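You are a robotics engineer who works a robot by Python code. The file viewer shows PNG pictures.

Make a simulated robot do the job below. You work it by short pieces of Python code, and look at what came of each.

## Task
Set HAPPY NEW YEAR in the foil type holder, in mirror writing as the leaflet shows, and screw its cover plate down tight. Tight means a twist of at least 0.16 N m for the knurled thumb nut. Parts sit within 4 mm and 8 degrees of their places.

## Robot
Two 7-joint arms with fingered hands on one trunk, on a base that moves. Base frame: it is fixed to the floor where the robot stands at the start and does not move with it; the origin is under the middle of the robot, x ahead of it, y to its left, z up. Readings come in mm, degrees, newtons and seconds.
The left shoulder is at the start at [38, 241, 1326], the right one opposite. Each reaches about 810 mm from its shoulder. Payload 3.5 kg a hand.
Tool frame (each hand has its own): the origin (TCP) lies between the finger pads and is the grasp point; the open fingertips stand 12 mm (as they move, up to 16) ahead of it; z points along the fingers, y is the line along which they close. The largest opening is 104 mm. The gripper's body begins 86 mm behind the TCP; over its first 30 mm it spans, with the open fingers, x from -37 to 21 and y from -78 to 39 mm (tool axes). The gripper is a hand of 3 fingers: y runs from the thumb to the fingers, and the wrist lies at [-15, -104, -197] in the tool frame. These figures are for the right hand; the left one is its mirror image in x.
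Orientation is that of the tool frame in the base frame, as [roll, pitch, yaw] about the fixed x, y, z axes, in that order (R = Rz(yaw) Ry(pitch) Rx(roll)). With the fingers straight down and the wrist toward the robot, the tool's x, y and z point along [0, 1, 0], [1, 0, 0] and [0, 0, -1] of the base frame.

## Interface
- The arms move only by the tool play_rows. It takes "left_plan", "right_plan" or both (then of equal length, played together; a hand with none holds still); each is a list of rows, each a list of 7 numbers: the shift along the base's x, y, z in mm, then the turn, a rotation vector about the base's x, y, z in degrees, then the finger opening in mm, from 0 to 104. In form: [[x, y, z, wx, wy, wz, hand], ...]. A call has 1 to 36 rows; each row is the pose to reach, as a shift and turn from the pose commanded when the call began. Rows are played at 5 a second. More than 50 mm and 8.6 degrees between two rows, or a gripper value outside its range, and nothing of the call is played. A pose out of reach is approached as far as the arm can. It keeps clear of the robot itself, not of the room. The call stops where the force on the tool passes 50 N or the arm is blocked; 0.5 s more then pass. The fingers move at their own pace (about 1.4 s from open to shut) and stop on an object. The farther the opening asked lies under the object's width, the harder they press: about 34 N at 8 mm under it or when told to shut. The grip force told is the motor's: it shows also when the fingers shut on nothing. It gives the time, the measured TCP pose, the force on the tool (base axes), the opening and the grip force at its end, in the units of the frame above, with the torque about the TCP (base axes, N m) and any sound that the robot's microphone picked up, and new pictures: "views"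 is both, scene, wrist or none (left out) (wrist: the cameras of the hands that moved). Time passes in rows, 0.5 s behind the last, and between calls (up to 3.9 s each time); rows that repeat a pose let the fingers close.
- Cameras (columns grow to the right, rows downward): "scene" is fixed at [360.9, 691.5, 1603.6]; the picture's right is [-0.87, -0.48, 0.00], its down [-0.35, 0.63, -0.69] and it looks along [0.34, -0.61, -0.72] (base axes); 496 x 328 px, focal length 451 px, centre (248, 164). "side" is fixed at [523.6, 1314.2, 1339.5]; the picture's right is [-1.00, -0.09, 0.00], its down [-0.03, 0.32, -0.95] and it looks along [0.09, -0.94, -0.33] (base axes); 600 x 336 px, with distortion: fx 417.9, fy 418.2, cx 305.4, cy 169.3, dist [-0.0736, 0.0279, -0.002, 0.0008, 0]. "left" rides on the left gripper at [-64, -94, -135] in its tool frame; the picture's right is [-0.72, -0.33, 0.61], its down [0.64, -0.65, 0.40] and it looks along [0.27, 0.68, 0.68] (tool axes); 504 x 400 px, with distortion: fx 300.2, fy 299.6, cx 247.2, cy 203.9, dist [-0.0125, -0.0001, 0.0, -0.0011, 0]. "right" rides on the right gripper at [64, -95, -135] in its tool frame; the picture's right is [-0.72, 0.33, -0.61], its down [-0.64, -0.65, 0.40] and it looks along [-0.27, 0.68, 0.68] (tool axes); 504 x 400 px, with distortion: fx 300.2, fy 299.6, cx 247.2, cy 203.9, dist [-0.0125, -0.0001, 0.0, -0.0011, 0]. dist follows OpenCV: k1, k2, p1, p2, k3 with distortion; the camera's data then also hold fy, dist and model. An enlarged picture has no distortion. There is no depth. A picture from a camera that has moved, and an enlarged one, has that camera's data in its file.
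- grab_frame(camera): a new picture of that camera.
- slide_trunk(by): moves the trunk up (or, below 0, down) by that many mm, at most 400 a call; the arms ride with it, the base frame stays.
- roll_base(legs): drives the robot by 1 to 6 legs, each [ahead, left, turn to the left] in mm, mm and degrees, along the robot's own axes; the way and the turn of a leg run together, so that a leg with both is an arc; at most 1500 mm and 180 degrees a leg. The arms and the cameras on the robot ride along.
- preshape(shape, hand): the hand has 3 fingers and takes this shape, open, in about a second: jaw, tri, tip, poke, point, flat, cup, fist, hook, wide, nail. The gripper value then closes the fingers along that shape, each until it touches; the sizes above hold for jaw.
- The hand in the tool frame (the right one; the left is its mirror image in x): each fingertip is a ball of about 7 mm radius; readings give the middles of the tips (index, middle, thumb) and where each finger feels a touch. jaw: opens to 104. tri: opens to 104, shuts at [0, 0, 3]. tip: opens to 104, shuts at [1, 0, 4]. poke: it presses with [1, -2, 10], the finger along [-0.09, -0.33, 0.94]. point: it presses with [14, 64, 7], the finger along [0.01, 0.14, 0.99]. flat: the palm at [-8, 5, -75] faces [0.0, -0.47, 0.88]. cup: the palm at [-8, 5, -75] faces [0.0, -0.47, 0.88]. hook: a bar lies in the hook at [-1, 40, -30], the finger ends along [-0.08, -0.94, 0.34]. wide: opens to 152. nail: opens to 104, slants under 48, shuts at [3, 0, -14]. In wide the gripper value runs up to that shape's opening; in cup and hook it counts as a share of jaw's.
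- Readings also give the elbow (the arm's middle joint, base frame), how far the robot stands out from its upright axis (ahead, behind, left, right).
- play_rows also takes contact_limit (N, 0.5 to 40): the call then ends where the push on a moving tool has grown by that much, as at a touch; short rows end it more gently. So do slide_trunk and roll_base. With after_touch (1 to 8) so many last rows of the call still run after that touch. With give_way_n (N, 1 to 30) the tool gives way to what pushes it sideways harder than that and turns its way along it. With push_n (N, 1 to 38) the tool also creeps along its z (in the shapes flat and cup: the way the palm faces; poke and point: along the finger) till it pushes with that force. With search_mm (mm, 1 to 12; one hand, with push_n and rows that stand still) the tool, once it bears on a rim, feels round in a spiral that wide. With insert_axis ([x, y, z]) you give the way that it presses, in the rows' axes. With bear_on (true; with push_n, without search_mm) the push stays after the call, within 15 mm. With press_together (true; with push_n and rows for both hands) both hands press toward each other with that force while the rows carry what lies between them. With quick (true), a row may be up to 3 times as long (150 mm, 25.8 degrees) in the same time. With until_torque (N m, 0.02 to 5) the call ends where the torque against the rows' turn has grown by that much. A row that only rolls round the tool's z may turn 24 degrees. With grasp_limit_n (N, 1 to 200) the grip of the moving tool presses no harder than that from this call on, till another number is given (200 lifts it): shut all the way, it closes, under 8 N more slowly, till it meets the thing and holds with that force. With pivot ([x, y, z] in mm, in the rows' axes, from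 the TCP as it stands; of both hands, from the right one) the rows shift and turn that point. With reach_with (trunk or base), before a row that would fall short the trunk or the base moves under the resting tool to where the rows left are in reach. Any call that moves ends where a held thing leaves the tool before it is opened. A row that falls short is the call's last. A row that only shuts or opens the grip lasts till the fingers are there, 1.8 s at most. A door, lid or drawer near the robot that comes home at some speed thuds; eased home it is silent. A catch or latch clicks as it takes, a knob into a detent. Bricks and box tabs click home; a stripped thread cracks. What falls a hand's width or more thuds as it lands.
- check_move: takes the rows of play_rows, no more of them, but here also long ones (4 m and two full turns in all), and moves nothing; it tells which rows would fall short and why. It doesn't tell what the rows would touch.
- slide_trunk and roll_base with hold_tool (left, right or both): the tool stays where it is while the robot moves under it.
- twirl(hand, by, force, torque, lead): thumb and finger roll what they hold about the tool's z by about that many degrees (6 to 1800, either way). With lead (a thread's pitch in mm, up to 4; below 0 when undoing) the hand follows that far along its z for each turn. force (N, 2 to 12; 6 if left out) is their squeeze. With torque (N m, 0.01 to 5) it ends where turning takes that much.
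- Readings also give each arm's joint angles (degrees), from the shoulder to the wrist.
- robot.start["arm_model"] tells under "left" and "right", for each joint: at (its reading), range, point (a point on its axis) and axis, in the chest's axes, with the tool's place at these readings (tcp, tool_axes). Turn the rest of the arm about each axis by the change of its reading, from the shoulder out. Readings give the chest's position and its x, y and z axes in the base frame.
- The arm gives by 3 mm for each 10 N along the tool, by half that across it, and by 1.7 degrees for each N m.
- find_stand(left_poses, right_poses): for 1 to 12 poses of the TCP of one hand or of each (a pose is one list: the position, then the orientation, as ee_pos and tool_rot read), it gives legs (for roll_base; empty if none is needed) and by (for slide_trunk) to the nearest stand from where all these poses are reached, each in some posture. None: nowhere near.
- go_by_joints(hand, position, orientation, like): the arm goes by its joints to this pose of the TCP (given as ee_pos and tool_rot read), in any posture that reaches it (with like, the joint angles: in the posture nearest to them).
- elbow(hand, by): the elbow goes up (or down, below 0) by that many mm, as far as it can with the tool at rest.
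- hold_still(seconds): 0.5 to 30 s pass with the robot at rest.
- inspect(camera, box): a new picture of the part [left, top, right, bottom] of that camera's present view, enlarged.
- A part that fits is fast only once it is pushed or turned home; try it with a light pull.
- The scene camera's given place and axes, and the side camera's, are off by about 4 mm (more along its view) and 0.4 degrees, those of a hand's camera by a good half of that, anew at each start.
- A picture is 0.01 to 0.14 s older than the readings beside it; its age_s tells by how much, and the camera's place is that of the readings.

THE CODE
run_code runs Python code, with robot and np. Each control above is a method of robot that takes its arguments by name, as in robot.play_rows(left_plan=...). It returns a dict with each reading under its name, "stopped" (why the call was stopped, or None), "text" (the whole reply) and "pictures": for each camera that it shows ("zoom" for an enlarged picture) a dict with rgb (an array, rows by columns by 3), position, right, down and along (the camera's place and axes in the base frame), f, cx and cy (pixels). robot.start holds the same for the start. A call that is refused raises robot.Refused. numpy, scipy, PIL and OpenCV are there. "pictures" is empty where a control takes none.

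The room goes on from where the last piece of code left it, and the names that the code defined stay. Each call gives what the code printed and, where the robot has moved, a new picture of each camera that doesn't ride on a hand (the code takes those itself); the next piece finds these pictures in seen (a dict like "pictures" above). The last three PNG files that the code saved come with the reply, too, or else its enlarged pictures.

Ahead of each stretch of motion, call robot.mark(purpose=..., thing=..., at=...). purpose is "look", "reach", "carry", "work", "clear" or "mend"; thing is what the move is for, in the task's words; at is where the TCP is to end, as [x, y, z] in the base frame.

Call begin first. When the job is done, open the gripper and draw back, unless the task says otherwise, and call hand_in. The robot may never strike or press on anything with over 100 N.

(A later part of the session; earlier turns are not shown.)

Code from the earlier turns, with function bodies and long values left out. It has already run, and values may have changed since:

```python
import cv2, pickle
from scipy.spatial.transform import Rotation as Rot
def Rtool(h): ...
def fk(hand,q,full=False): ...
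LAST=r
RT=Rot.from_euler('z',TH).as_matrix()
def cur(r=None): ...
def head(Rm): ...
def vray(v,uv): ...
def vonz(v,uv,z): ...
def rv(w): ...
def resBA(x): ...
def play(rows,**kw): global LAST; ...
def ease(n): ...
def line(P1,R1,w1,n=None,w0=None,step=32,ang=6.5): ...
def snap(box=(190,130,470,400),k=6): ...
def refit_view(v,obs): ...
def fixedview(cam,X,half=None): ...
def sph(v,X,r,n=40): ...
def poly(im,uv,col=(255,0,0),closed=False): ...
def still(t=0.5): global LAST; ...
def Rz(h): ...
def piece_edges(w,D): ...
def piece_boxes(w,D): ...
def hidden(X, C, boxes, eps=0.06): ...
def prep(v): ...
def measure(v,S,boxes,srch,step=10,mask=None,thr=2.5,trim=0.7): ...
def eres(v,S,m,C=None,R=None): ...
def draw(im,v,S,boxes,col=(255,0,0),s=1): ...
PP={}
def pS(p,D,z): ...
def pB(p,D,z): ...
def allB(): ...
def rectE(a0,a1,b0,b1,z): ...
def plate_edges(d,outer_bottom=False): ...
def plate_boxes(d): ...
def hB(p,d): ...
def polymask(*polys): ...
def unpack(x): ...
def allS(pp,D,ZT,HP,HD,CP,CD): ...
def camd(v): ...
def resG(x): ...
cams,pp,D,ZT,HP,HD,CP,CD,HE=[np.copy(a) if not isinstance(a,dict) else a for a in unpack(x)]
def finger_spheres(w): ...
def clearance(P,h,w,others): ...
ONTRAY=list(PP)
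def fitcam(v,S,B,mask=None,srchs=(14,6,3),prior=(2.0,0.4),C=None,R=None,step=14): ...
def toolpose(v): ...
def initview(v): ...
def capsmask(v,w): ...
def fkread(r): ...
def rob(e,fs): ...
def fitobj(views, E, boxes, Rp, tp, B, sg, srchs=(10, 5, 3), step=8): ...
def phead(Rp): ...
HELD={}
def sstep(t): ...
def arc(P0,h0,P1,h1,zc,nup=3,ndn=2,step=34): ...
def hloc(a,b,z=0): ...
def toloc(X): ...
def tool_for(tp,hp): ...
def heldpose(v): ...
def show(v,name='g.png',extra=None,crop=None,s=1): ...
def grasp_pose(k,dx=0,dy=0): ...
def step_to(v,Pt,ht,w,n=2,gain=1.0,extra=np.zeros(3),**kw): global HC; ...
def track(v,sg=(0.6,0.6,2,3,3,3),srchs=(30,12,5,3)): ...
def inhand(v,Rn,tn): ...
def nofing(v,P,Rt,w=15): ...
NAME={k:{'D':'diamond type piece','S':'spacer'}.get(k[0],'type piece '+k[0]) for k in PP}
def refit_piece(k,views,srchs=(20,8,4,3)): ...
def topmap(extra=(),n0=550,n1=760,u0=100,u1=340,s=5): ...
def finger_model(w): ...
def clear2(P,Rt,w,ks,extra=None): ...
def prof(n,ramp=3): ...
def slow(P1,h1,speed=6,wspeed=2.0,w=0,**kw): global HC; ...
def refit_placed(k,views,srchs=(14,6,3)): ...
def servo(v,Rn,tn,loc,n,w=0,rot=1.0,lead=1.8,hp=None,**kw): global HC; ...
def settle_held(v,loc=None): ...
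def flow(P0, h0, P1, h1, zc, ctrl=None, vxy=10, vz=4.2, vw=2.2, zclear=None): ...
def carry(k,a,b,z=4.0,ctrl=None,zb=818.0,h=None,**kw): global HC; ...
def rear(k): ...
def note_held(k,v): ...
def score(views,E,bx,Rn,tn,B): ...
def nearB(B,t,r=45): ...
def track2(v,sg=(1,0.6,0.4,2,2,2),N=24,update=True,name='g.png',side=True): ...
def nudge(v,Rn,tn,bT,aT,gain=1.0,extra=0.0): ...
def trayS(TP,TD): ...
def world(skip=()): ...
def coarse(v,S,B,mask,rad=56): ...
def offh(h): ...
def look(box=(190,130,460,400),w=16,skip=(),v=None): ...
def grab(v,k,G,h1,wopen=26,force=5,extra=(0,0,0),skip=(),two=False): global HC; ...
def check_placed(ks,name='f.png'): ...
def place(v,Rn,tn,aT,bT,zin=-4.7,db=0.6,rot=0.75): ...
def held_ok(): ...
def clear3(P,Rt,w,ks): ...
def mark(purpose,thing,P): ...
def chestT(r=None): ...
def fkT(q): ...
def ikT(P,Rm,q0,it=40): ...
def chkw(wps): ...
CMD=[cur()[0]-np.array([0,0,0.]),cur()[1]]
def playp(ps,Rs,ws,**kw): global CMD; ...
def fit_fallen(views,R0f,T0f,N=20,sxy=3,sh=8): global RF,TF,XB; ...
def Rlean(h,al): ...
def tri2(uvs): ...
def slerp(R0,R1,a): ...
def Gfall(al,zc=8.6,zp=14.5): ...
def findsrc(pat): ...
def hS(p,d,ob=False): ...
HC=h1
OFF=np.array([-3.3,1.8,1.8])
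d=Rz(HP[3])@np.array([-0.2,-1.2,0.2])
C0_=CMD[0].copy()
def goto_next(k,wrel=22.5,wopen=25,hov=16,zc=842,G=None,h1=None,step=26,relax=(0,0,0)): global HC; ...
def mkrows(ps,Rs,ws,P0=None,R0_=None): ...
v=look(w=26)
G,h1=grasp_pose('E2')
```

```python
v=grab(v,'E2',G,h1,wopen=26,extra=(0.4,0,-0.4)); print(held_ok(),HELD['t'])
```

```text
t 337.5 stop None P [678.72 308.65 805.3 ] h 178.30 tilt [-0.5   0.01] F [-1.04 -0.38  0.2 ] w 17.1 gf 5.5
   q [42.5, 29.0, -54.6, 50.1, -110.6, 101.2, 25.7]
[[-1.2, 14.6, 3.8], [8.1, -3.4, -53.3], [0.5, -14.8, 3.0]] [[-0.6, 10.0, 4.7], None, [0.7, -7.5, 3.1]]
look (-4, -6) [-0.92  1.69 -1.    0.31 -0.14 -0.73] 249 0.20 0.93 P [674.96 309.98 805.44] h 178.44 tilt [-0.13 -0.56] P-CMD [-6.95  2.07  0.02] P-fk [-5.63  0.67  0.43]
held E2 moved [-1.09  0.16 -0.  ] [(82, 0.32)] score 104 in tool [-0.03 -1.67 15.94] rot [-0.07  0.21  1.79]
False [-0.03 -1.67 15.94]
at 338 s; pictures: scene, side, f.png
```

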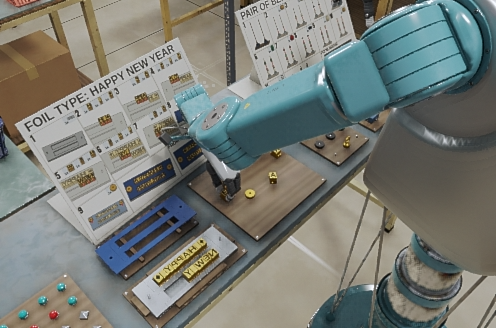

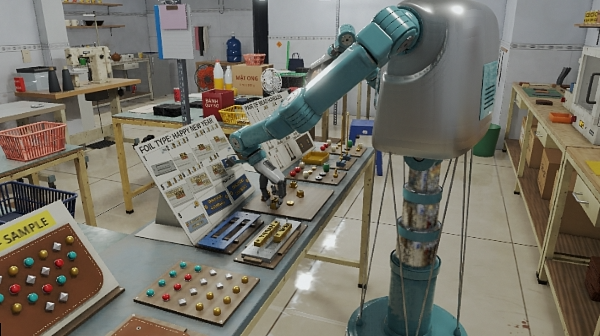

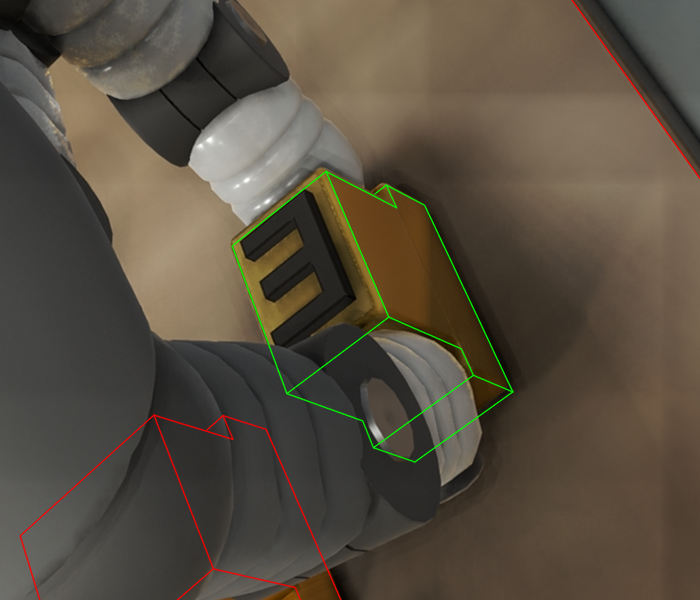

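```python
OFF=np.array([-3.2,1.6,1.3])
aT=-HD[2]; bT=rear('Y2')+PP['E2'][3]/2+0.3; print(bT)
P1=hloc(aT,bT+2.5,4.5+17.7)-OFF; t=np.linspace(0,1,27)[1:]; Cc=np.array([590,370.])
ps=[np.r_[(1-a)**2*CMD[0][:2]+2*a*(1-a)*Cc+a*a*P1[:2],833] for a in t]; Rs=[Rtool(HC+(2-HC)*a) for a in t]
txt=robot.check_move(left_plan=mkrows(ps,Rs,[0]*len(ps),CMD[0],CMD[1]))['text']; print(txt[:300]); assert 'every row' in txt
r=carry('E2',aT,bT+2.5,z=4.5,ctrl=Cc,vxy=10,vw=2.9)
v=look(); Rn,tn=track2(v)
```

```text
23.675689773639977
every row is in reach
left fingertips at the last pose, as now bent (base frame): [[706.0, 349.0, 829.0], [691.0, 362.0, 886.0], [678.0, 357.0, 830.0]]
t 343.1 stop None P [628.68 356.3  832.5 ] h -129.50 tilt [-0.06 -0.08] F [ 0.52 -0.38 -1.1 ] w 16.8 gf 4.8
   q [15.4, 50.7, -31.0, 79.5, -91.0, 84.0, 67.7]
26 [[-1.2, 14.6, 3.8], [7.8, -2.4, -56.9], [0.5, -14.8, 3.0]] [[-0.4, 10.0, 4.2], None, [-0.1, -8.1, 3.1]]
t 348.5 stop None P [591.33 441.9  831.6 ] h -60.40 tilt [-0.11 -0.41] F [-0.48 -0.13 -0.6 ] w 16.8 gf 5.0
   q [-38.6, 62.6, 2.7, 97.1, -75.1, 32.8, 105.4]
26 [[-1.2, 14.6, 3.8], [7.8, -2.4, -56.9], [0.5, -14.8, 3.0]] [[-1.3, 9.5, 4.3], None, [0.4, -8.3, 3.2]]
t 354.1 stop None P [575.75 523.26 822.  ] h 2.30 tilt [ 0.2  -0.09] F [ 0.26  0.18 -1.7 ] w 16.8 gf 5.5
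   q [-35.8, 16.5, 35.7, 105.3, -136.3, 44.3, 163.5]
26 [[-1.2, 14.6, 3.8], [7.8, -2.4, -56.9], [0.5, -14.8, 3.0]] [[-0.6, 9.7, 4.0], None, [0.0, -8.3, 2.6]]
look (2, -12) [ 0.59 -1.51 -1.2  -0.36  0.14 -0.28] 889 0.80 0.66 P [574.68 523.91 821.75] h 2.42 tilt [0.14 0.11] P-CMD [-3.71  1.8   1.48] P-fk [-1.37 -0.01 -0.34]
track [129. 127. 120. 120. 119.] [(125, 0.47), (42, 0.34)] in tool [-0.06 -0.91 16.7 ] [ 0.55 -0.02  0.42] | local [-17.66  26.4    3.92] h 1.65 tilt [ 0.41 -0.07]
at 354 s; pictures: scene, side, g.png
```

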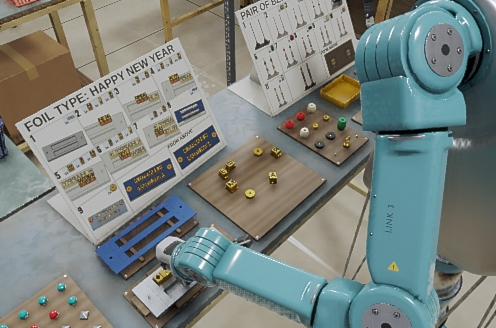

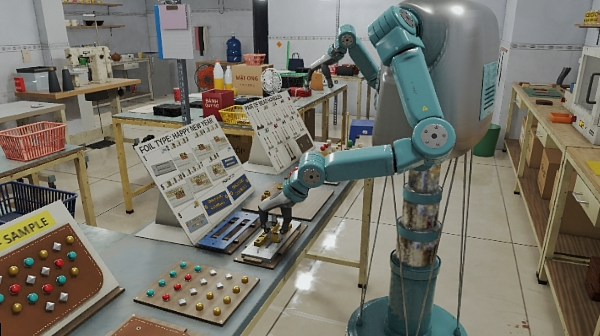

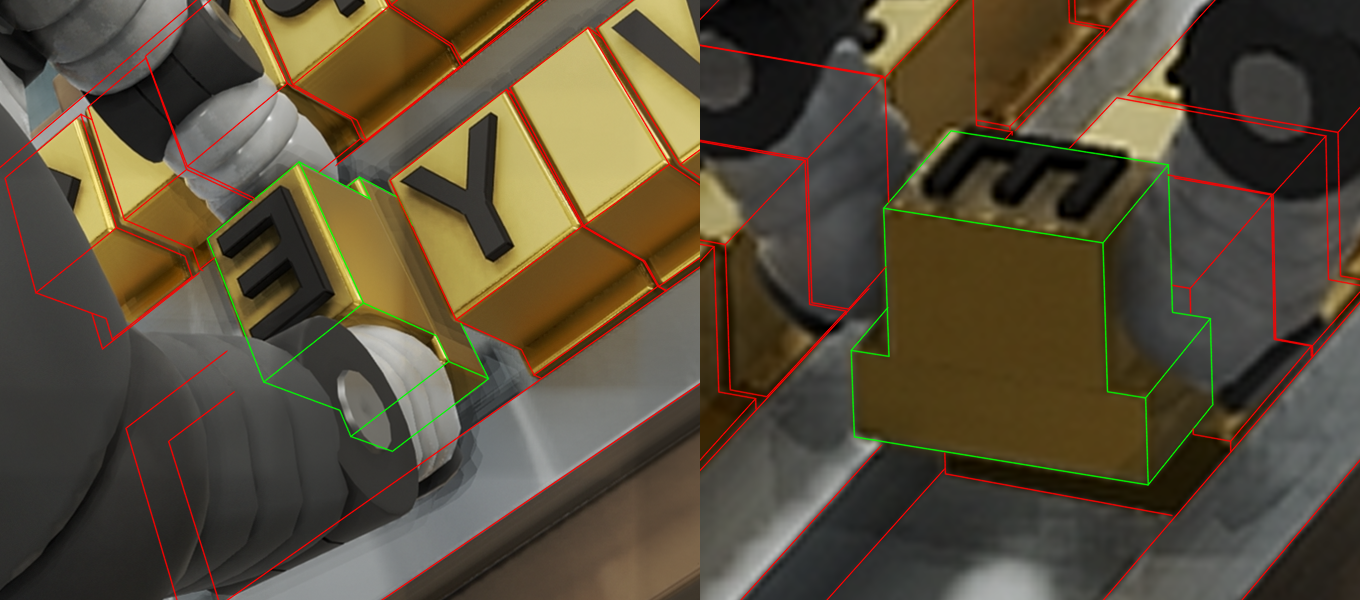

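```python
v,Rn,tn=place(v,Rn,tn,aT,bT,zin=-3.4,db=0.3)
```

```text
servo dP [-0.37 -2.43 -2.41] drot [-0.05 -0.3  -1.24]
t 355.1 stop None P [576.97 520.69 818.2 ] h 1.30 tilt [0.4  0.11] F [ 0.61 -0.35 -0.5 ] w 16.8 gf 4.7
   q [-33.3, 12.9, 38.1, 105.1, -135.9, 46.4, 157.6]
look (4, -14) [ 0.08 -2.71 -1.21 -0.65  0.21 -0.52] 838 0.77 0.67 P [574.7  521.46 819.15] h 1.42 tilt [0.51 0.35] P-CMD [-3.32  1.78  1.29] P-fk [-1.53  0.12 -0.54]
track [106.  97.  97.  95.  90.] [(93, 0.47), (41, 0.33)] in tool [-0.41 -1.2  16.34] [ 0.5  -1.84  2.32] | local [-17.84  23.68   1.66] h -1.26 tilt [-0.02  1.49]
servo dP [-0.12 -0.01 -5.06] drot [0. 0. 0.]
t 356.3 stop None P [576.55 519.54 814.  ] h 1.30 tilt [0.4  0.11] F [-1.32  0.26  0.2 ] w 16.4 gf 4.7
   q [-32.9, 12.9, 37.7, 104.0, -135.9, 45.8, 157.1]
look (8, -14) [ 0.59 -2.63 -1.4  -0.7   0.14 -0.53] 824 0.84 0.63 P [574.9  521.27 814.4 ] h 1.43 tilt [0.44 0.39] P-CMD [-2.99  1.61  1.6 ] P-fk [-1.22  0.08 -0.02]
track [92. 91. 87. 85. 82.] [(82, 0.28), (40, 0.39)] in tool [ 0.02 -1.67 16.68] [ 3.66  0.06 -0.14] | local [-18.13  23.93  -3.43] h 1.24 tilt [ 3.22 -0.35]
target -17.965372915565357 23.675689773639977
at 356 s; pictures: scene, side, g.png
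```

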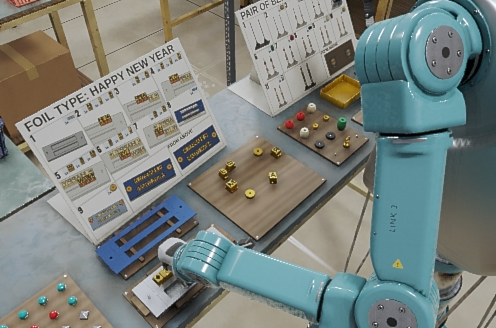

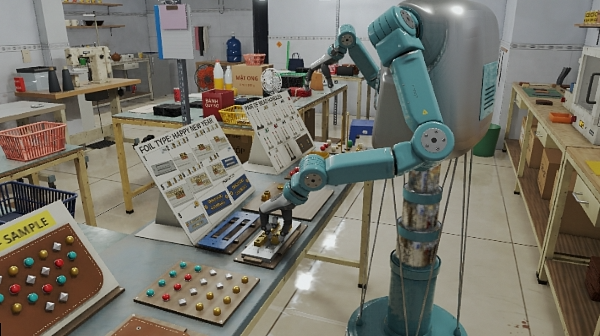

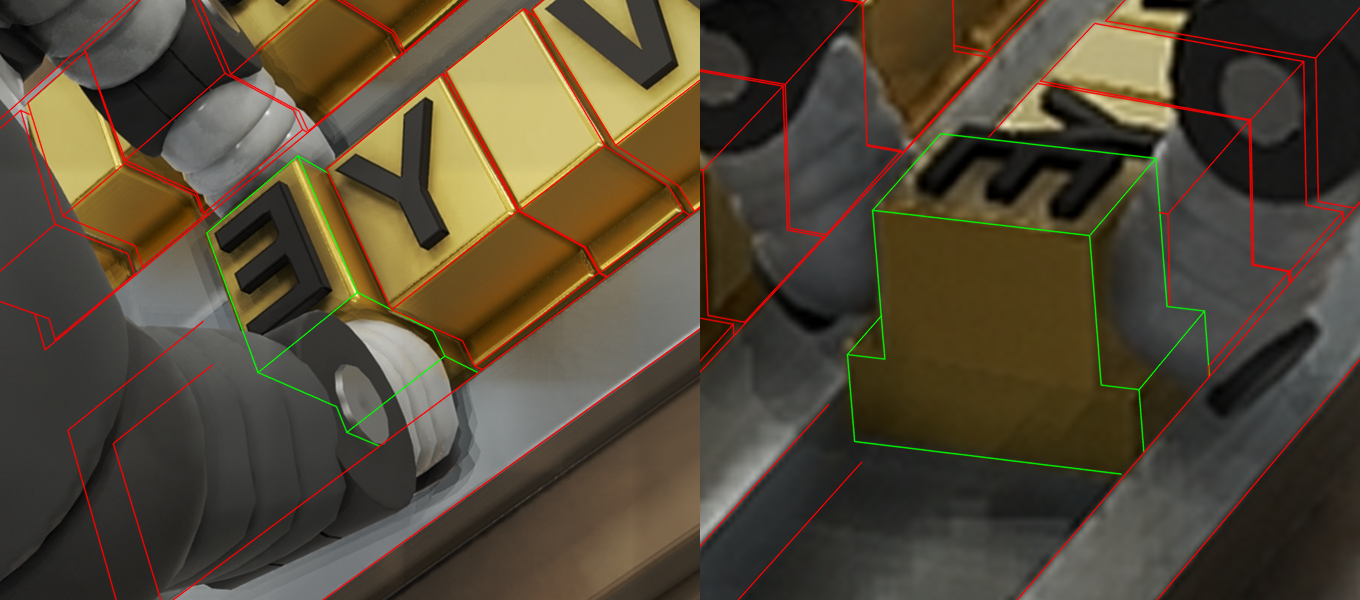

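```python
OFF=np.array([-4.2,2.0,3.0]); G,h1=grasp_pose('A1'); print(G,h1)
def viapath(P0,h0,P1,h1,hv,av,zc=844,n=None,vw=7.3):
    # heading swings to hv at share av of the way, then back to h1
    n1=int(np.ceil(max(abs(hv-h0)/vw,np.linalg.norm((P1-P0)[:2])*av/26))); n2=int(np.ceil(max(abs(hv-h1)/vw,np.linalg.norm((P1-P0)[:2])*(1-av)/26)))
    s=np.r_[0,0,0.01,np.linspace(0.03,av,n1+1)[1:],av+(1-av)*np.r_[np.linspace(0,0.93,n2+1)[1:],0.985,1,1]]
    hs=np.r_[h0,h0,h0,np.linspace(h0,hv,n1+1)[1:],np.linspace(hv,h1,n2+1)[1:],h1,h1,h1]
    N=len(s); i=np.arange(1,N+1); up=np.sin(np.clip(i/3.6,0,1)*np.pi/2)**1.6; dn=1-np.sin(np.clip((N-i)/2.6,0,1)*np.pi/2)**1.6
    z=P0[2]+(zc-P0[2])*up+(P1[2]-zc)*dn
    return [np.r_[P0[:2]+(P1-P0)[:2]*a,zz] for a,zz in zip(s,z)],list(hs),s
for hv,av in [(-20,0.5),(-45,0.3),(-60,0.4),(-76,0.4),(-76,0.55),(-90,0.5)]:
    ps,hs,s=viapath(CMD[0]+[0,0,4],HC,G+[0,0,17]-OFF,h1,hv,av)
    txt=robot.check_move(left_plan=mkrows(ps+[G-OFF],[Rtool(h) for h in hs+hs[-1:]],[26]*(len(ps)+1),CMD[0],CMD[1]))['text']; print(hv,av,len(ps),txt.split('\n')[0][:200])
```

```text
[634.7  188.14 807.91] -39.77602362729548
-20 0.5 20 every row is in reach
-45 0.3 23 every row is in reach
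-60 0.4 23 every row is in reach
-76 0.4 25 every row is in reach
-76 0.55 23 every row is in reach
-90 0.5 26 every row is in reach
at 356 s; pictures: scene, side
```

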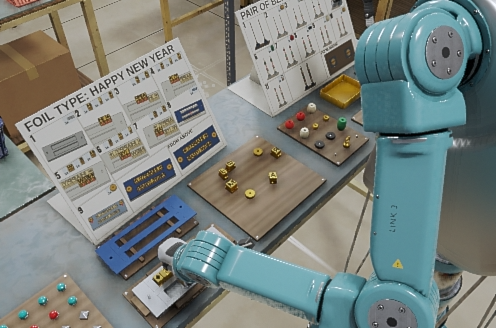

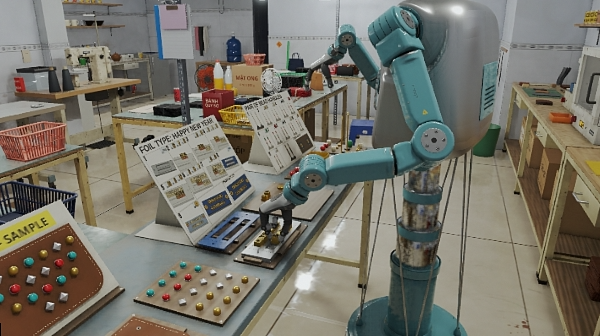

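```python
OFF=np.array([-4.2,2.0,2.2]); settle_held(v); G,h1=goto_next('A1',wrel=21.5,wopen=26,hov=18,step=24)
v=look(w=26); refit_piece('A1',[(v,capsmask(v,26),1)]); G,h1=grasp_pose('A1'); show(v,crop=(G,500,450)); check_placed(['E2'])
print(G,h1,clear3(G,Rtool(h1),26,[k for k in ONTRAY if k!='A1']))
```

```text
t 357.4 stop None P [576.55 519.54 814.  ] h 1.40 tilt [0.4  0.11] F [0.28 0.49 0.4 ] w 21.3 gf 0.1
   q [-32.9, 12.8, 37.7, 104.0, -135.9, 45.8, 157.1]
t 362.0 stop None P [638.58 189.04 825.9 ] h -39.40 tilt [0.06 0.08] F [ 0.73 -0.01 -0.1 ] w 26.2 gf 0.1
   q [-12.0, 3.0, -1.1, 109.8, -161.8, 61.0, 153.5]
look (6, -4) [-0.52  0.25  1.04  0.25 -0.1  -0.3 ] 290 0.48 0.84 P [635.4  188.24 826.98] h -39.48 tilt [-0.1 -0.5] P-CMD [-3.5   2.1   3.28] P-fk [-1.6  -0.33  3.  ]
A1 [ 0.13 -0.1   0.   -0.05  0.05  1.2 ] [(119, 0.63)] [633.51 189.12 -38.58  16.5 ]
placed E2 d [ 0.39 -0.3   0.01  0.09 -0.    0.19] [(35, 0.29), (21, 0.5)] local [-17.58  23.63  -7.67] h 0.19 edges 17.23 30.03
[634.84 188.06 807.91] -38.57716909038567 {}
at 362 s; pictures: scene, side, g.png, f.png
```

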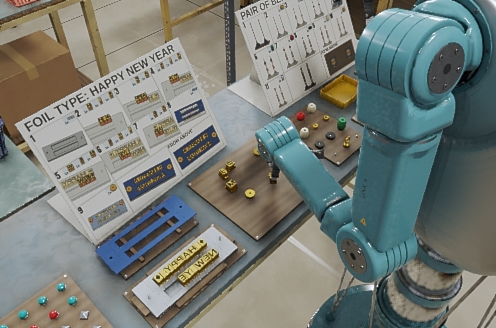

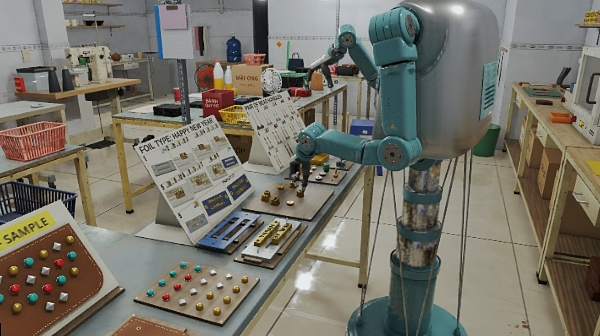

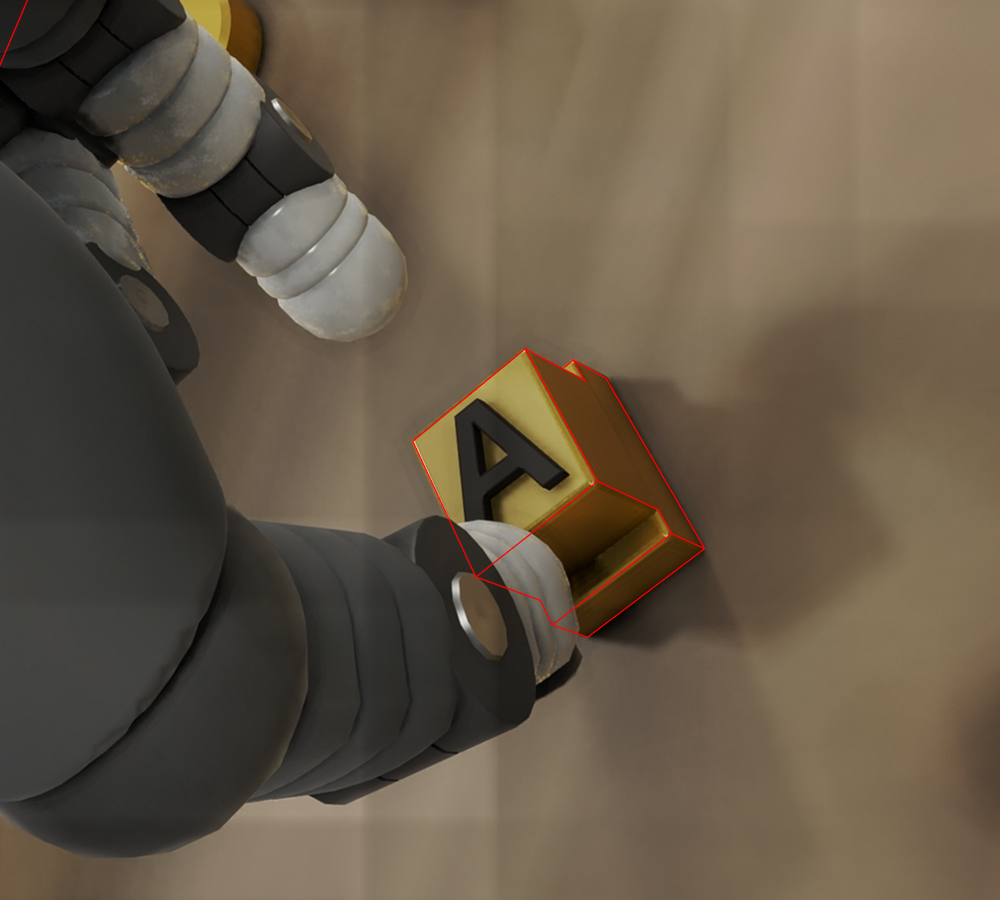

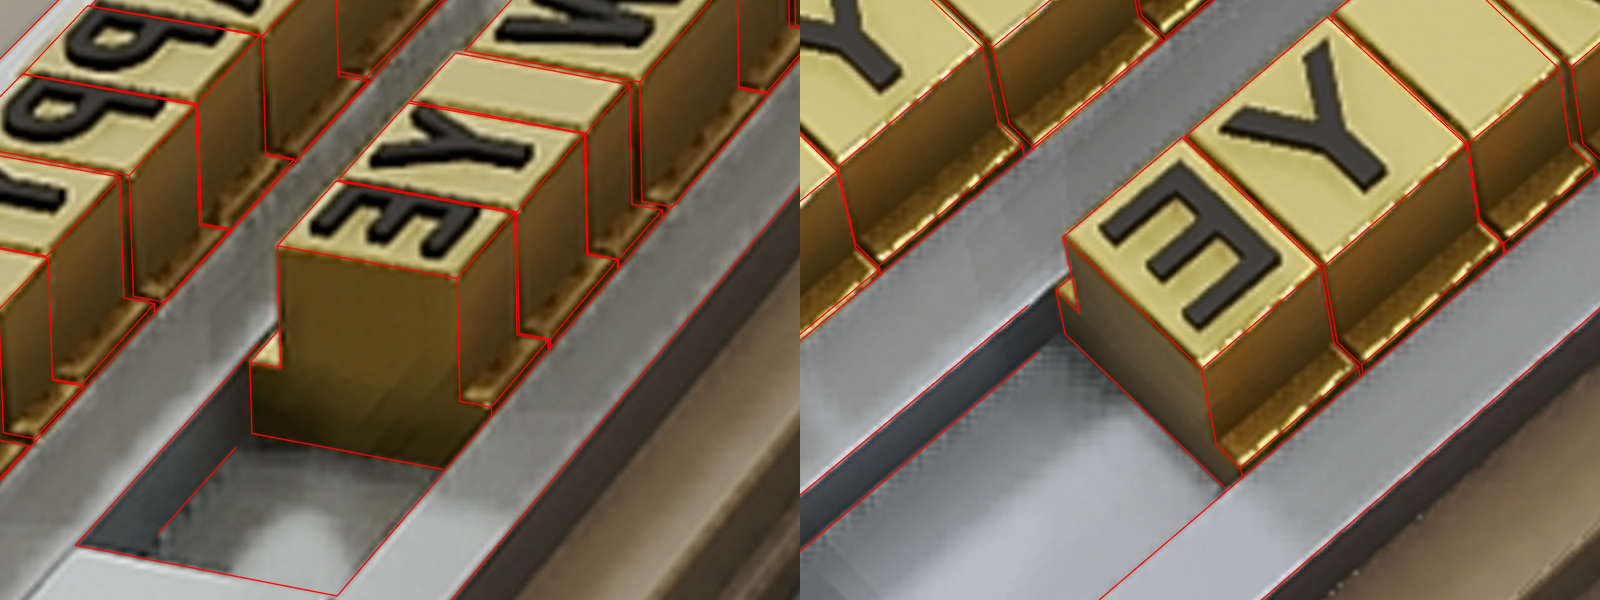

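```python
v=grab(v,'A1',G,h1,wopen=26,extra=(0,0,0.4)); print(held_ok(),HELD['t'])
```

```text
t 364.6 stop None P [636.93 188.6  805.3 ] h -38.60 tilt [ 0.08 -0.06] F [0.47 0.96 0.9 ] w 15.2 gf 4.7
   q [-12.0, 2.2, -1.0, 105.7, -162.1, 57.0, 152.5]
[[-1.2, 14.4, 3.9], [9.9, -2.9, -52.9], [0.0, -14.6, 2.6]] [[-1.2, 9.6, 4.7], None, [-0.3, -8.9, 3.5]]
look (12, -4) [ 0.51  0.33 -1.26  0.48 -0.01 -0.23] 193 0.50 0.87 P [636.   187.33 804.9 ] h -38.65 tilt [-0.01 -0.73] P-CMD [-2.34  1.37 -0.13] P-fk [-0.57 -0.61  0.97]
held A1 moved [ 0.13 -1.26 -0.01] [(103, 0.43)] score 144 in tool [-0.9  -2.29 15.39] rot [ 0.8  -0.21  0.02]
False [-0.9  -2.29 15.39]
at 365 s; pictures: scene, side, f.png
```

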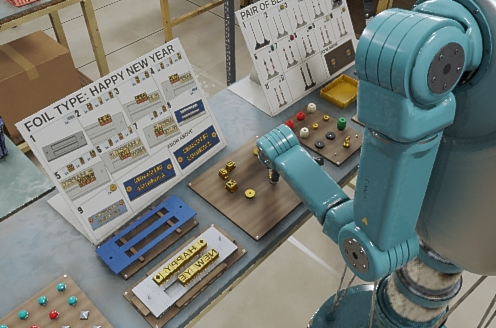

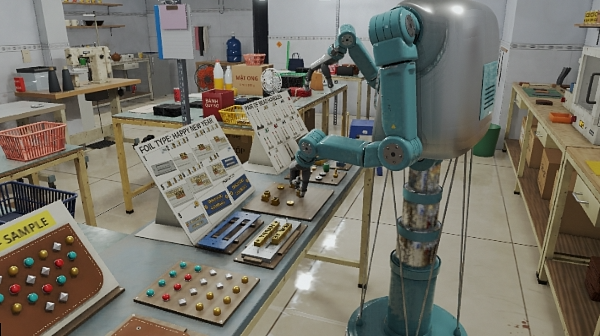

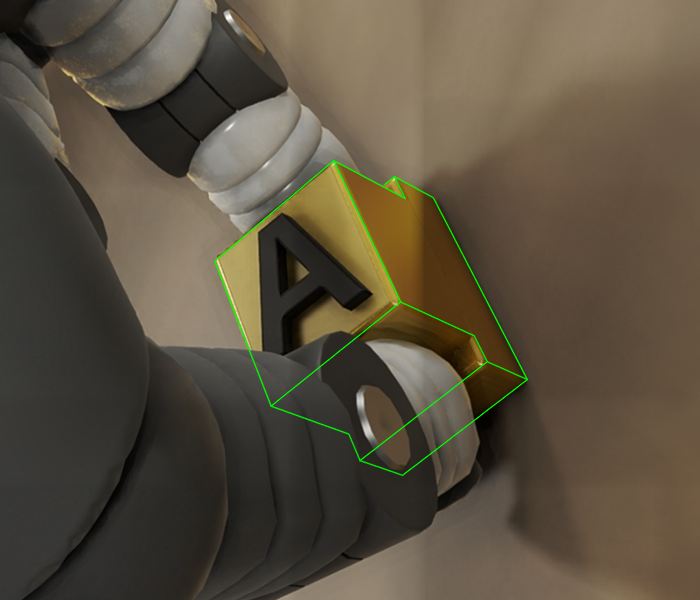

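```python
HELD['t'][2]=16.2
OFF=np.array([-3.2,1.6,1.3])
aT=-HD[2]; bT=rear('E2')+PP['A1'][3]/2+0.25; print(bT)
P1=hloc(aT,bT+2.5,4.5+17.7)-OFF; t=np.linspace(0,1,27)[1:]; Cc=np.array([580,330.])
ps=[np.r_[(1-a)**2*CMD[0][:2]+2*a*(1-a)*Cc+a*a*P1[:2],833] for a in t]; Rs=[Rtool(HC+(1-HC)*a) for a in t]
txt=robot.check_move(left_plan=mkrows(ps,Rs,[0]*len(ps),CMD[0],CMD[1]))['text']; print(txt[:300]); assert 'every row' in txt
r=carry('A1',aT,bT+2.5,z=4.5,ctrl=Cc,vxy=11,vw=2.5)
v=look(); Rn,tn=track2(v)
```

```text
38.53446234221762
every row is in reach
left fingertips at the last pose, as now bent (base frame): [[709.0, 364.0, 829.0], [695.0, 378.0, 886.0], [681.0, 372.0, 830.0]]
t 369.6 stop None P [593.55 340.64 834.2 ] h -21.20 tilt [0.35 0.08] F [ 0.01 -0.41  0.  ] w 15.1 gf 5.3
   q [-29.5, 7.8, 17.7, 119.4, -151.0, 54.7, 157.5]
23 [[-1.2, 14.4, 3.9], [8.1, -3.2, -56.7], [0.0, -14.6, 2.6]] [[-0.7, 8.2, 4.7], None, [0.2, -7.9, 2.4]]
t 374.7 stop None P [577.78 540.19 822.3 ] h 0.40 tilt [ 0.3 -0.1] F [-0.38  0.62  0.4 ] w 13.0 gf 4.8
   q [-32.1, 14.0, 41.2, 102.5, -131.5, 48.7, 152.6]
23 [[-1.2, 14.4, 3.9], [7.8, -1.7, -56.8], [0.0, -14.6, 2.6]] [[-0.8, 9.7, 4.0], None, [-0.2, -9.0, 2.5]]
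look (-2, -6) [-1.07 -0.74 -0.91 -0.08  0.46 -0.13] 947 0.72 0.68 P [576.04 539.42 822.96] h 0.50 tilt [ 0.46 -0.17] P-CMD [-2.87  1.64  2.43] P-fk [-1.6  -0.22 -0.26]
track [147. 144. 143. 140. 138.] [(153, 0.38), (43, 0.49)] in tool [-1.27 -1.95 16.8 ] [ 3.25 -2.01 -0.15] | local [-17.16  40.64   5.02] h 0.24 tilt [2.76 2.21]
at 375 s; pictures: scene, side, g.png
```

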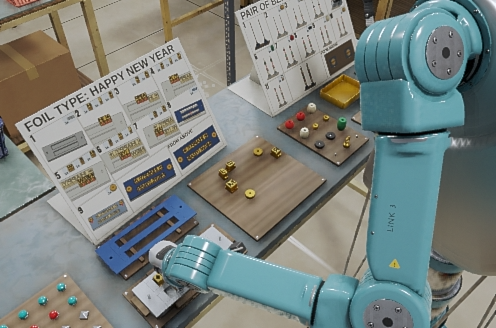

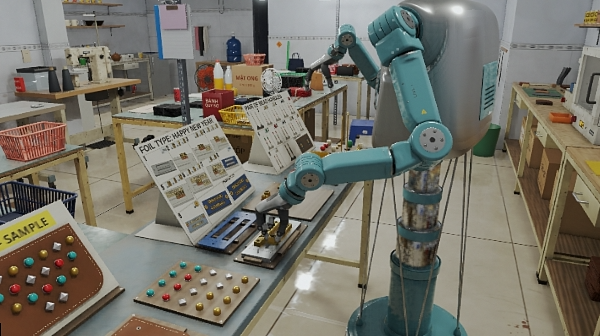

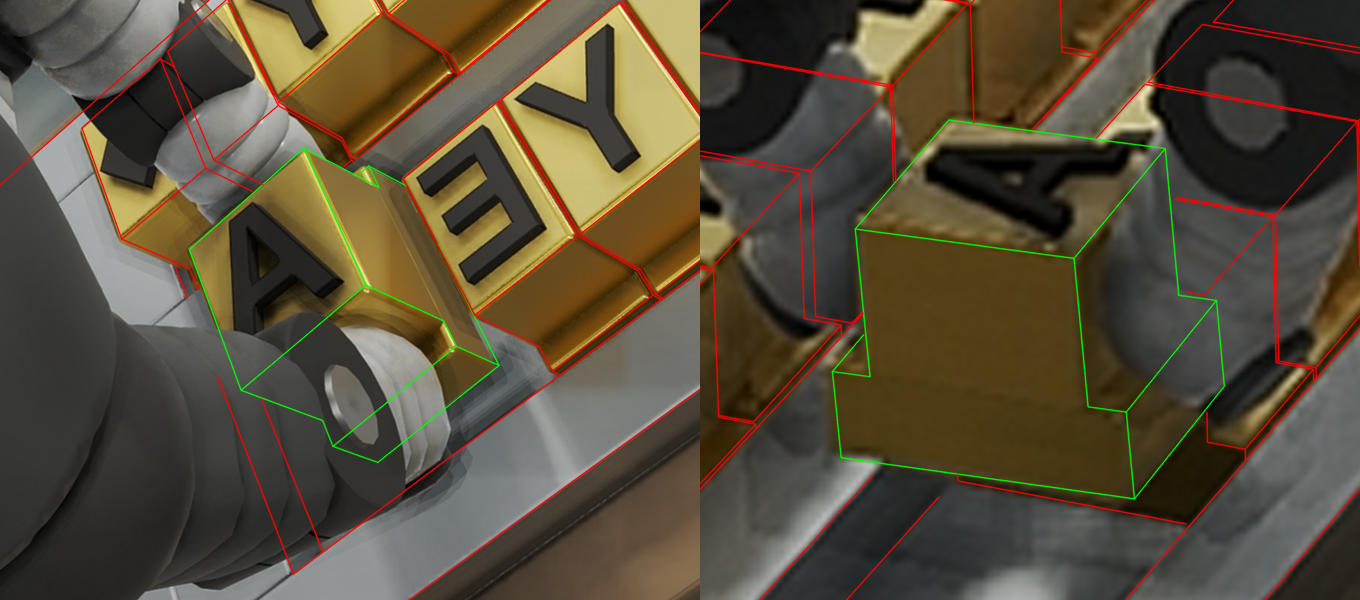

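```python
v,Rn,tn=place(v,Rn,tn,aT,bT,zin=-3.5,db=0.3)
```

```text
servo dP [-1.41 -2.31 -3.43] drot [ 1.66 -2.08 -0.22]
t 375.6 stop None P [576.14 535.18 817.6 ] h 0.64 tilt [2.08 1.62] F [-0.25  0.14 -0.2 ] w 13.0 gf 4.4
   q [-32.4, 12.0, 40.7, 102.8, -132.7, 45.5, 150.8]
look (10, -16) [-0.06 -1.11 -0.48 -0.15  0.12 -0.32] 932 0.73 0.68 P [574.28 537.27 818.46] h 0.45 tilt [2.19 1.57] P-CMD [-3.22  1.79  1.36] P-fk [-2.07  0.12  0.17]
track [127. 127. 126. 125. 119.] [(124, 0.3), (45, 0.45)] in tool [-1.   -1.67 17.  ] [ 2.91 -1.47 -0.22] | local [-18.12  39.29   0.25] h 0.36 tilt [ 0.7  -0.07]
servo dP [ 0.16 -0.98 -3.75] drot [-0. -0. -0.]
t 376.6 stop None P [574.35 537.18 814.2 ] h 0.64 tilt [2.08 1.62] F [0.33 1.44 0.7 ] w 13.0 gf 4.8
   q [-32.3, 11.7, 40.5, 102.3, -132.6, 44.9, 150.3]
look (6, 2) [-0.13 -1.11 -0.5  -0.15  0.17 -0.36] 925 0.71 0.68 P [573.94 536.46 815.61] h 0.49 tilt [2.24 1.56] P-CMD [-3.72  1.96  2.26] P-fk [-1.55  0.23  0.63]
track [120. 114. 112. 111. 111.] [(104, 0.31), (42, 0.37)] in tool [-0.47 -1.71 16.94] [ 2.85 -0.42 -0.59] | local [-18.5   39.    -2.52] h 0.79 tilt [ 0.6  -1.11]
target -17.965372915565357 38.53446234221762
at 377 s; pictures: scene, side, g.png
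```

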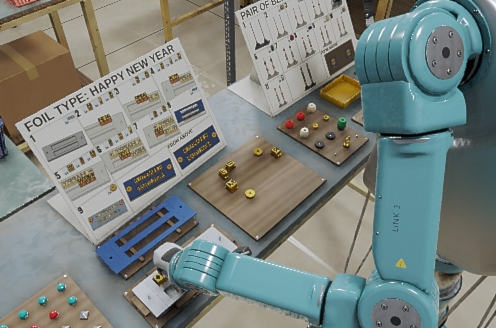

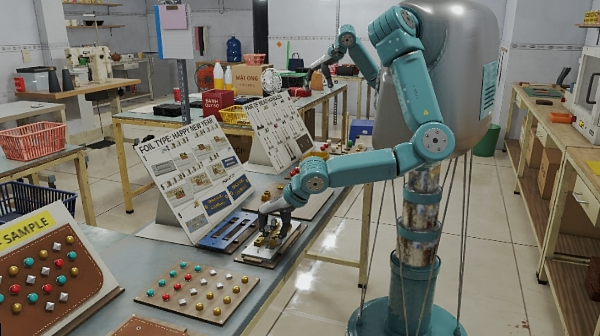

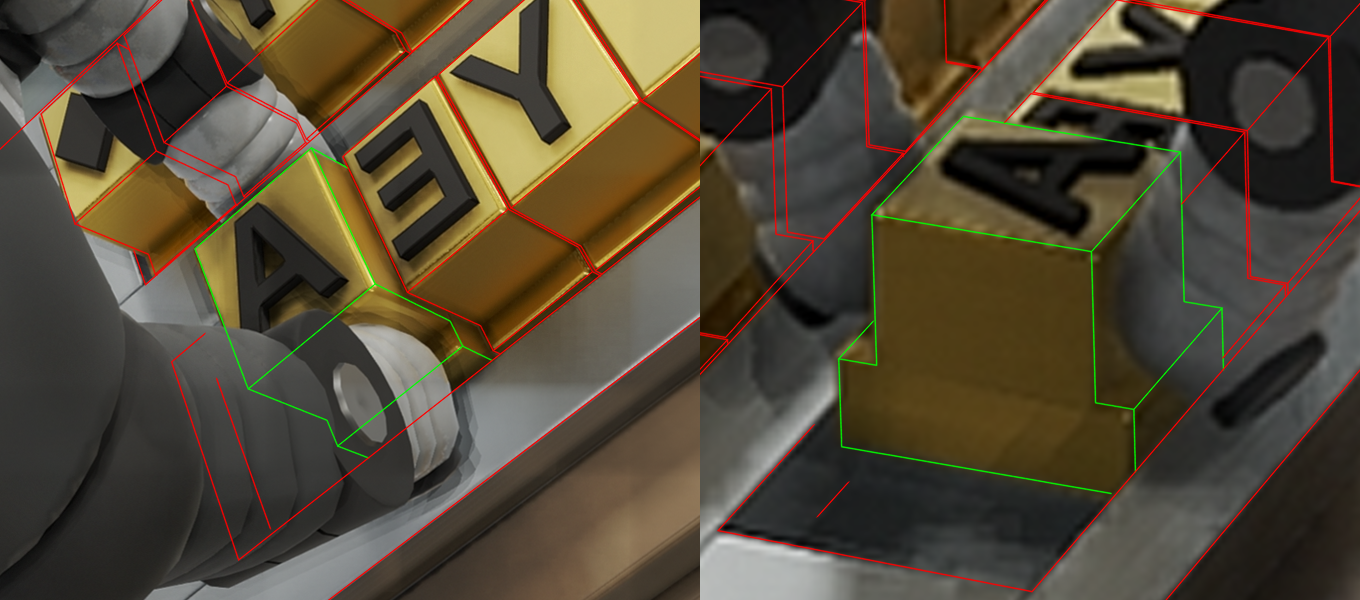

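```python
OFF=np.array([-3.2,2.0,2.5]); G,h1=grasp_pose('R'); print(G,h1)
for hv,av in [(0,0.5),(-30,0.3),(-45,0.3),(-60,0.3),(-76,0.3),(-76,0.4),(-90,0.35),(-90,0.5)]:
    ps,hs,s=viapath(CMD[0]+[0,0,4],HC,G+[0,0,17]-OFF,h1,hv,av)
    if len(ps)>35: print(hv,av,len(ps)); continue
    txt=robot.check_move(left_plan=mkrows(ps+[G-OFF],[Rtool(h) for h in hs+hs[-1:]],[26]*(len(ps)+1),CMD[0],CMD[1]))['text']; print(hv,av,len(ps),txt.split('\n')[0][:260])
```

```text
[688.35 118.77 807.91] 0.7579343955391649
0 0.5 24 left hand would fall short: row 10, 11, 12, 13, 14, 15, 16, 17, 18, 19, 20, 21, 22, 23, 24, 25 (row 10: the arm would meet the robot's body; short by 11.0 mm and 0.0 degrees; another posture of the arm reaches the last pose; with reach_with the robot looks for
-30 0.3 23 left hand would fall short: row 14, 15, 16, 17, 18, 19, 20, 21, 22, 23, 24 (row 14: joint 5, 7 at its end (1 is at the shoulder); short by 20.0 mm and 2.0 degrees; another posture of the arm reaches the last pose; with reach_with the robot looks for a place fr
-45 0.3 25 left hand would fall short: row 17, 18, 19, 20, 21, 22, 23, 24, 25, 26 (row 17: joint 5, 7 at its end (1 is at the shoulder); short by 20.0 mm and 3.0 degrees; another posture of the arm reaches the last pose; with reach_with the robot looks for a place from w
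-60 0.3 27 left hand would fall short: row 20, 21, 22, 23, 24, 25, 26, 27, 28 (row 20: joint 5, 7 at its end (1 is at the shoulder); short by 23.0 mm and 5.0 degrees; another posture of the arm reaches the last pose; with reach_with the robot looks for a place from which
-76 0.3 29 left hand would fall short: row 22, 23, 24, 25, 26, 27, 28, 29, 30 (row 22: joint 5, 7 at its end (1 is at the shoulder); short by 8.0 mm and 2.0 degrees; another posture of the arm reaches the last pose; with reach_with the robot looks for a place from which 
-76 0.4 28 left hand would fall short: row 21, 22, 23, 24, 25, 26, 27, 28, 29 (row 21: joint 5, 7 at its end (1 is at the shoulder); short by 5.0 mm and 2.0 degrees; another posture of the arm reaches the last pose; with reach_with the robot looks for a place from which 
-90 0.35 32 left hand would fall short: row 25, 26, 27, 28, 29, 30, 31, 32, 33 (row 25: joint 5, 7 at its end (1 is at the shoulder); short by 7.0 mm and 2.0 degrees; another posture of the arm reaches the last pose; with reach_with the robot looks for a place from which 
-90 0.5 32 left hand would fall short: row 25, 26, 27, 28, 29, 30, 31, 32, 33 (row 25: joint 5, 7 at its end (1 is at the shoulder); short by 10.0 mm and 5.0 degrees; another posture of the arm reaches the last pose; with reach_with the robot looks for a place from which
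at 377 s; pictures: scene, side
```

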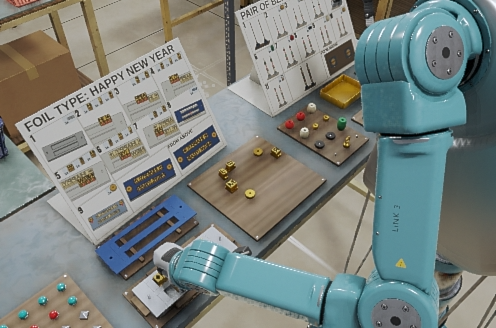

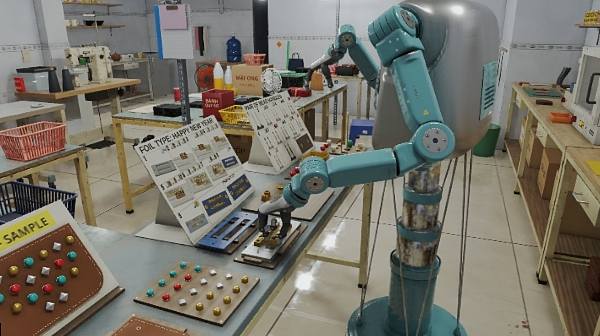

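```python
qn=np.array(LAST['left_joint angles'])
for z0,z1 in [(850,860),(870,875)]:
    qa,e,m=ikT(np.r_[CMD[0][:2],z0],Rtool(0.5),qn,it=12)
    qb,e2,m2=ikT(np.r_[G[:2]-OFF[:2],z1],Rtool(h1),[13,15,-33,100,-4,-65,54])
    print(np.round(qa),e,np.round(qb),e2)
    for a in np.linspace(0,1,11):
        p,R_,pts=fkT(qa+(qb-qa)*a); print(round(a,1),np.round(p),'h %.0f'%head(R_),'z-axis',np.round(R_[:,2],2),'wrist',np.round(pts[5]),'elbow',np.round(pts[3]))
```

```text
[ -31.   11.   45.  109. -134.   56.  153.] 2.2914314707516465e-13 [ 11.  13. -38. 102. -15. -79.  55.] 1.530555893832145e-13
0.0 [578. 535. 850.] h 1 z-axis [-0. -0. -1.] wrist [ 473.  549. 1047.] elbow [ 221.  430. 1073.]
0.1 [659. 461. 876.] h -7 z-axis [ 0.29 -0.11 -0.95] wrist [ 506.  509. 1031.] elbow [ 241.  423. 1061.]
0.2 [721. 399. 917.] h -8 z-axis [ 0.52 -0.2  -0.83] wrist [ 535.  466. 1021.] elbow [ 261.  415. 1052.]
0.3 [765. 352. 959.] h -3 z-axis [ 0.68 -0.26 -0.68] wrist [ 560.  421. 1016.] elbow [ 282.  407. 1044.]
0.4 [795. 319. 989.] h 9 z-axis [ 0.78 -0.26 -0.57] wrist [ 580.  375. 1016.] elbow [ 302.  399. 1038.]
0.5 [ 815.  292. 1000.] h 21 z-axis [ 0.81 -0.23 -0.54] wrist [ 595.  328. 1020.] elbow [ 323.  391. 1033.]
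0.6 [824. 263. 990.] h 27 z-axis [ 0.78 -0.19 -0.59] wrist [ 604.  283. 1026.] elbow [ 343.  383. 1031.]
0.7 [819. 228. 964.] h 26 z-axis [ 0.68 -0.18 -0.71] wrist [ 608.  240. 1034.] elbow [ 362.  375. 1030.]
0.8 [797. 186. 927.] h 20 z-axis [ 0.51 -0.16 -0.85] wrist [ 605.  200. 1043.] elbow [ 381.  367. 1030.]
0.9 [753. 145. 890.] h 11 z-axis [ 0.27 -0.11 -0.96] wrist [ 598.  163. 1051.] elbow [ 400.  360. 1032.]
1.0 [691. 117. 860.] h 1 z-axis [-0. -0. -1.] wrist [ 587.  130. 1057.] elbow [ 418.  353. 1035.]
[ -32.   12.   47.  112. -134.   59.  156.] 2.7408903977723625e-13 [ 11.  13. -37. 105. -14. -81.  54.] 2.842170943040401e-14
0.0 [578. 535. 870.] h 1 z-axis [-0. -0. -1.] wrist [ 473.  549. 1067.] elbow [ 218.  433. 1076.]
0.1 [660. 459. 897.] h -8 z-axis [ 0.3  -0.11 -0.95] wrist [ 505.  510. 1050.] elbow [ 239.  426. 1064.]
0.2 [722. 396. 940.] h -9 z-axis [ 0.54 -0.22 -0.81] wrist [ 534.  468. 1039.] elbow [ 259.  418. 1053.]
0.3 [765. 350. 985.] h -3 z-axis [ 0.71 -0.28 -0.65] wrist [ 559.  423. 1033.] elbow [ 280.  410. 1045.]
0.4 [ 795.  319. 1017.] h 10 z-axis [ 0.8  -0.27 -0.53] wrist [ 580.  377. 1033.] elbow [ 301.  401. 1038.]
0.5 [ 816.  295. 1028.] h 23 z-axis [ 0.84 -0.24 -0.49] wrist [ 595.  331. 1036.] elbow [ 322.  393. 1034.]
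0.6 [ 826.  267. 1017.] h 30 z-axis [ 0.81 -0.2  -0.55] wrist [ 604.  286. 1042.] elbow [ 343.  384. 1031.]
0.7 [822. 231. 987.] h 28 z-axis [ 0.71 -0.18 -0.68] wrist [ 608.  242. 1049.] elbow [ 363.  376. 1030.]
0.8 [800. 188. 947.] h 22 z-axis [ 0.53 -0.17 -0.83] wrist [ 606.  201. 1058.] elbow [ 382.  367. 1030.]
0.9 [755. 146. 907.] h 12 z-axis [ 0.28 -0.12 -0.95] wrist [ 599.  164. 1066.] elbow [ 402.  360. 1032.]
1.0 [691. 117. 875.] h 1 z-axis [-0. -0. -1.] wrist [ 587.  130. 1072.] elbow [ 420.  352. 1036.]
at 377 s; pictures: none, as the robot has not moved
```

```python
def selfmotion(P,Rm,q,steps=40,sgn=1):
    out=[]; q=np.array(q,float)
    for i in range(steps):
        Rc,c=chestT(); p,a,pts,axs=fk('left',q,True); J=np.vstack([np.cross(axs,p-pts).T/200,axs.T]); nv=np.linalg.svd(J)[2][-1]
        e0=fkT(q)[2][3][2]; e1=fkT(q+nv*0.5)[2][3][2]; nv=nv*np.sign(e1-e0)*sgn if i==0 else nv*np.sign(nv@pv); pv=nv
        q=q+nv*6
        for it in range(4):
            p,a,pts,axs=fk('left',q,True); e=np.r_[(Rc.T@(P-c)-p)/200,cv2.Rodrigues(Rc.T@Rm@a.T)[0].ravel()]; J=np.vstack([np.cross(axs,p-pts).T/200,axs.T]); q=q+np.degrees(np.linalg.pinv(J)@e)
        out.append(q.copy())
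    return out
for (n_,u_,h_) in [(578,535,0),(578,535,-15),(585,480,-30),(595,430,-45),(600,400,-60),(620,400,-45)]:
    P=np.array([n_,u_,850.]); q,e,m=ikT(P,Rtool(h_),qn,it=10); print(n_,u_,h_,np.round(q),round(fkT(q)[2][3][2]))
    for q_ in selfmotion(P,Rtool(h_),q,steps=36)[5::6]: print('     ',np.round(q_),round(fkT(q_)[2][3][2]))
```

```text
578 535 0 [ -33.   14.   43.  108. -133.   53.  156.] 1082
      [ -47.   30.   31.  108. -133.   37.  177.] 1144
      [ -56.   45.   24.  108. -144.   25.  203.] 1199
      [ -63.   55.   20.  108. -162.   20.  230.] 1234
      [ -68.   63.   18.  108. -183.   18.  258.] 1259
      [ -75.   71.   18.  108. -203.   21.  286.] 1281
      [ -91.   81.   25.  108. -218.   26.  310.] 1303
578 535 -15 [ -38.   23.   40.  103. -116.   51.  141.] 1108
      [ -52.   41.   29.  103. -111.   30.  155.] 1180
      [ -63.   57.   22.  103. -117.   12.  176.] 1240
      [ -68.   63.   21.  103. -138.    6.  203.] 1260
      [ -71.   66.   20.  103. -162.    5.  229.] 1268
      [ -72.   68.   20.  103. -187.    5.  255.] 1273
      [ -74.   70.   20.  103. -211.    6.  281.] 1279
585 480 -30 [ -37.   27.   33.  106. -114.   53.  134.] 1111
      [ -50.   46.   22.  106. -107.   31.  146.] 1183
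      [ -60.   64.   15.  106. -109.   11.  163.] 1246
      [ -65.   71.   14.  106. -131.    5.  190.] 1266
      [ -66.   73.   13.  106. -155.    3.  216.] 1271
      [ -67.   74.   13.  106. -180.    3.  242.] 1275
      [ -69.   75.   13.  106. -205.    3.  268.] 1278
595 430 -45 [ -34.   32.   25.  107. -111.   56.  127.] 1110
      [ -43.   52.   14.  107. -103.   34.  137.] 1181
      [-49.  73.   1. 107. -97.  11. 147.] 1250
      [ -47.   82.   -8.  107. -113.    2.  170.] 1275
      [ -46.   83.  -10.  107. -138.    1.  196.] 1277
      [ -45.   83.  -11.  107. -164.    1.  221.] 1278
      [ -45.   83.  -11.  107. -189.    1.  247.] 1278
600 400 -60 [ -30.   38.   17.  105. -106.   59.  119.] 1116
      [-35.  58.   4. 105. -94.  37. 124.] 1186
      [-32.  76. -14. 105. -78.  18. 121.] 1243
      [-15.  82. -37. 105. -62.  10. 110.] 1265
      [  6.  84. -60. 105. -48.   8.  98.] 1273
      [ 26.  85. -82. 105. -34.   6.  85.] 1278
      [  45.   85. -102.  105.  -18.    6.   70.] 1283
620 400 -45 [ -27.   30.   20.  108. -118.   58.  133.] 1092
      [ -34.   51.    7.  108. -111.   37.  146.] 1160
      [ -33.   70.   -9.  108. -113.   18.  163.] 1224
      [ -23.   79.  -26.  108. -127.    9.  184.] 1252
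      [ -10.   82.  -42.  108. -147.    6.  207.] 1263
      [   3.   84.  -57.  108. -167.    5.  228.] 1269
      [  18.   84.  -73.  108. -186.    5.  249.] 1273
at 377 s; pictures: none, as the robot has not moved
```

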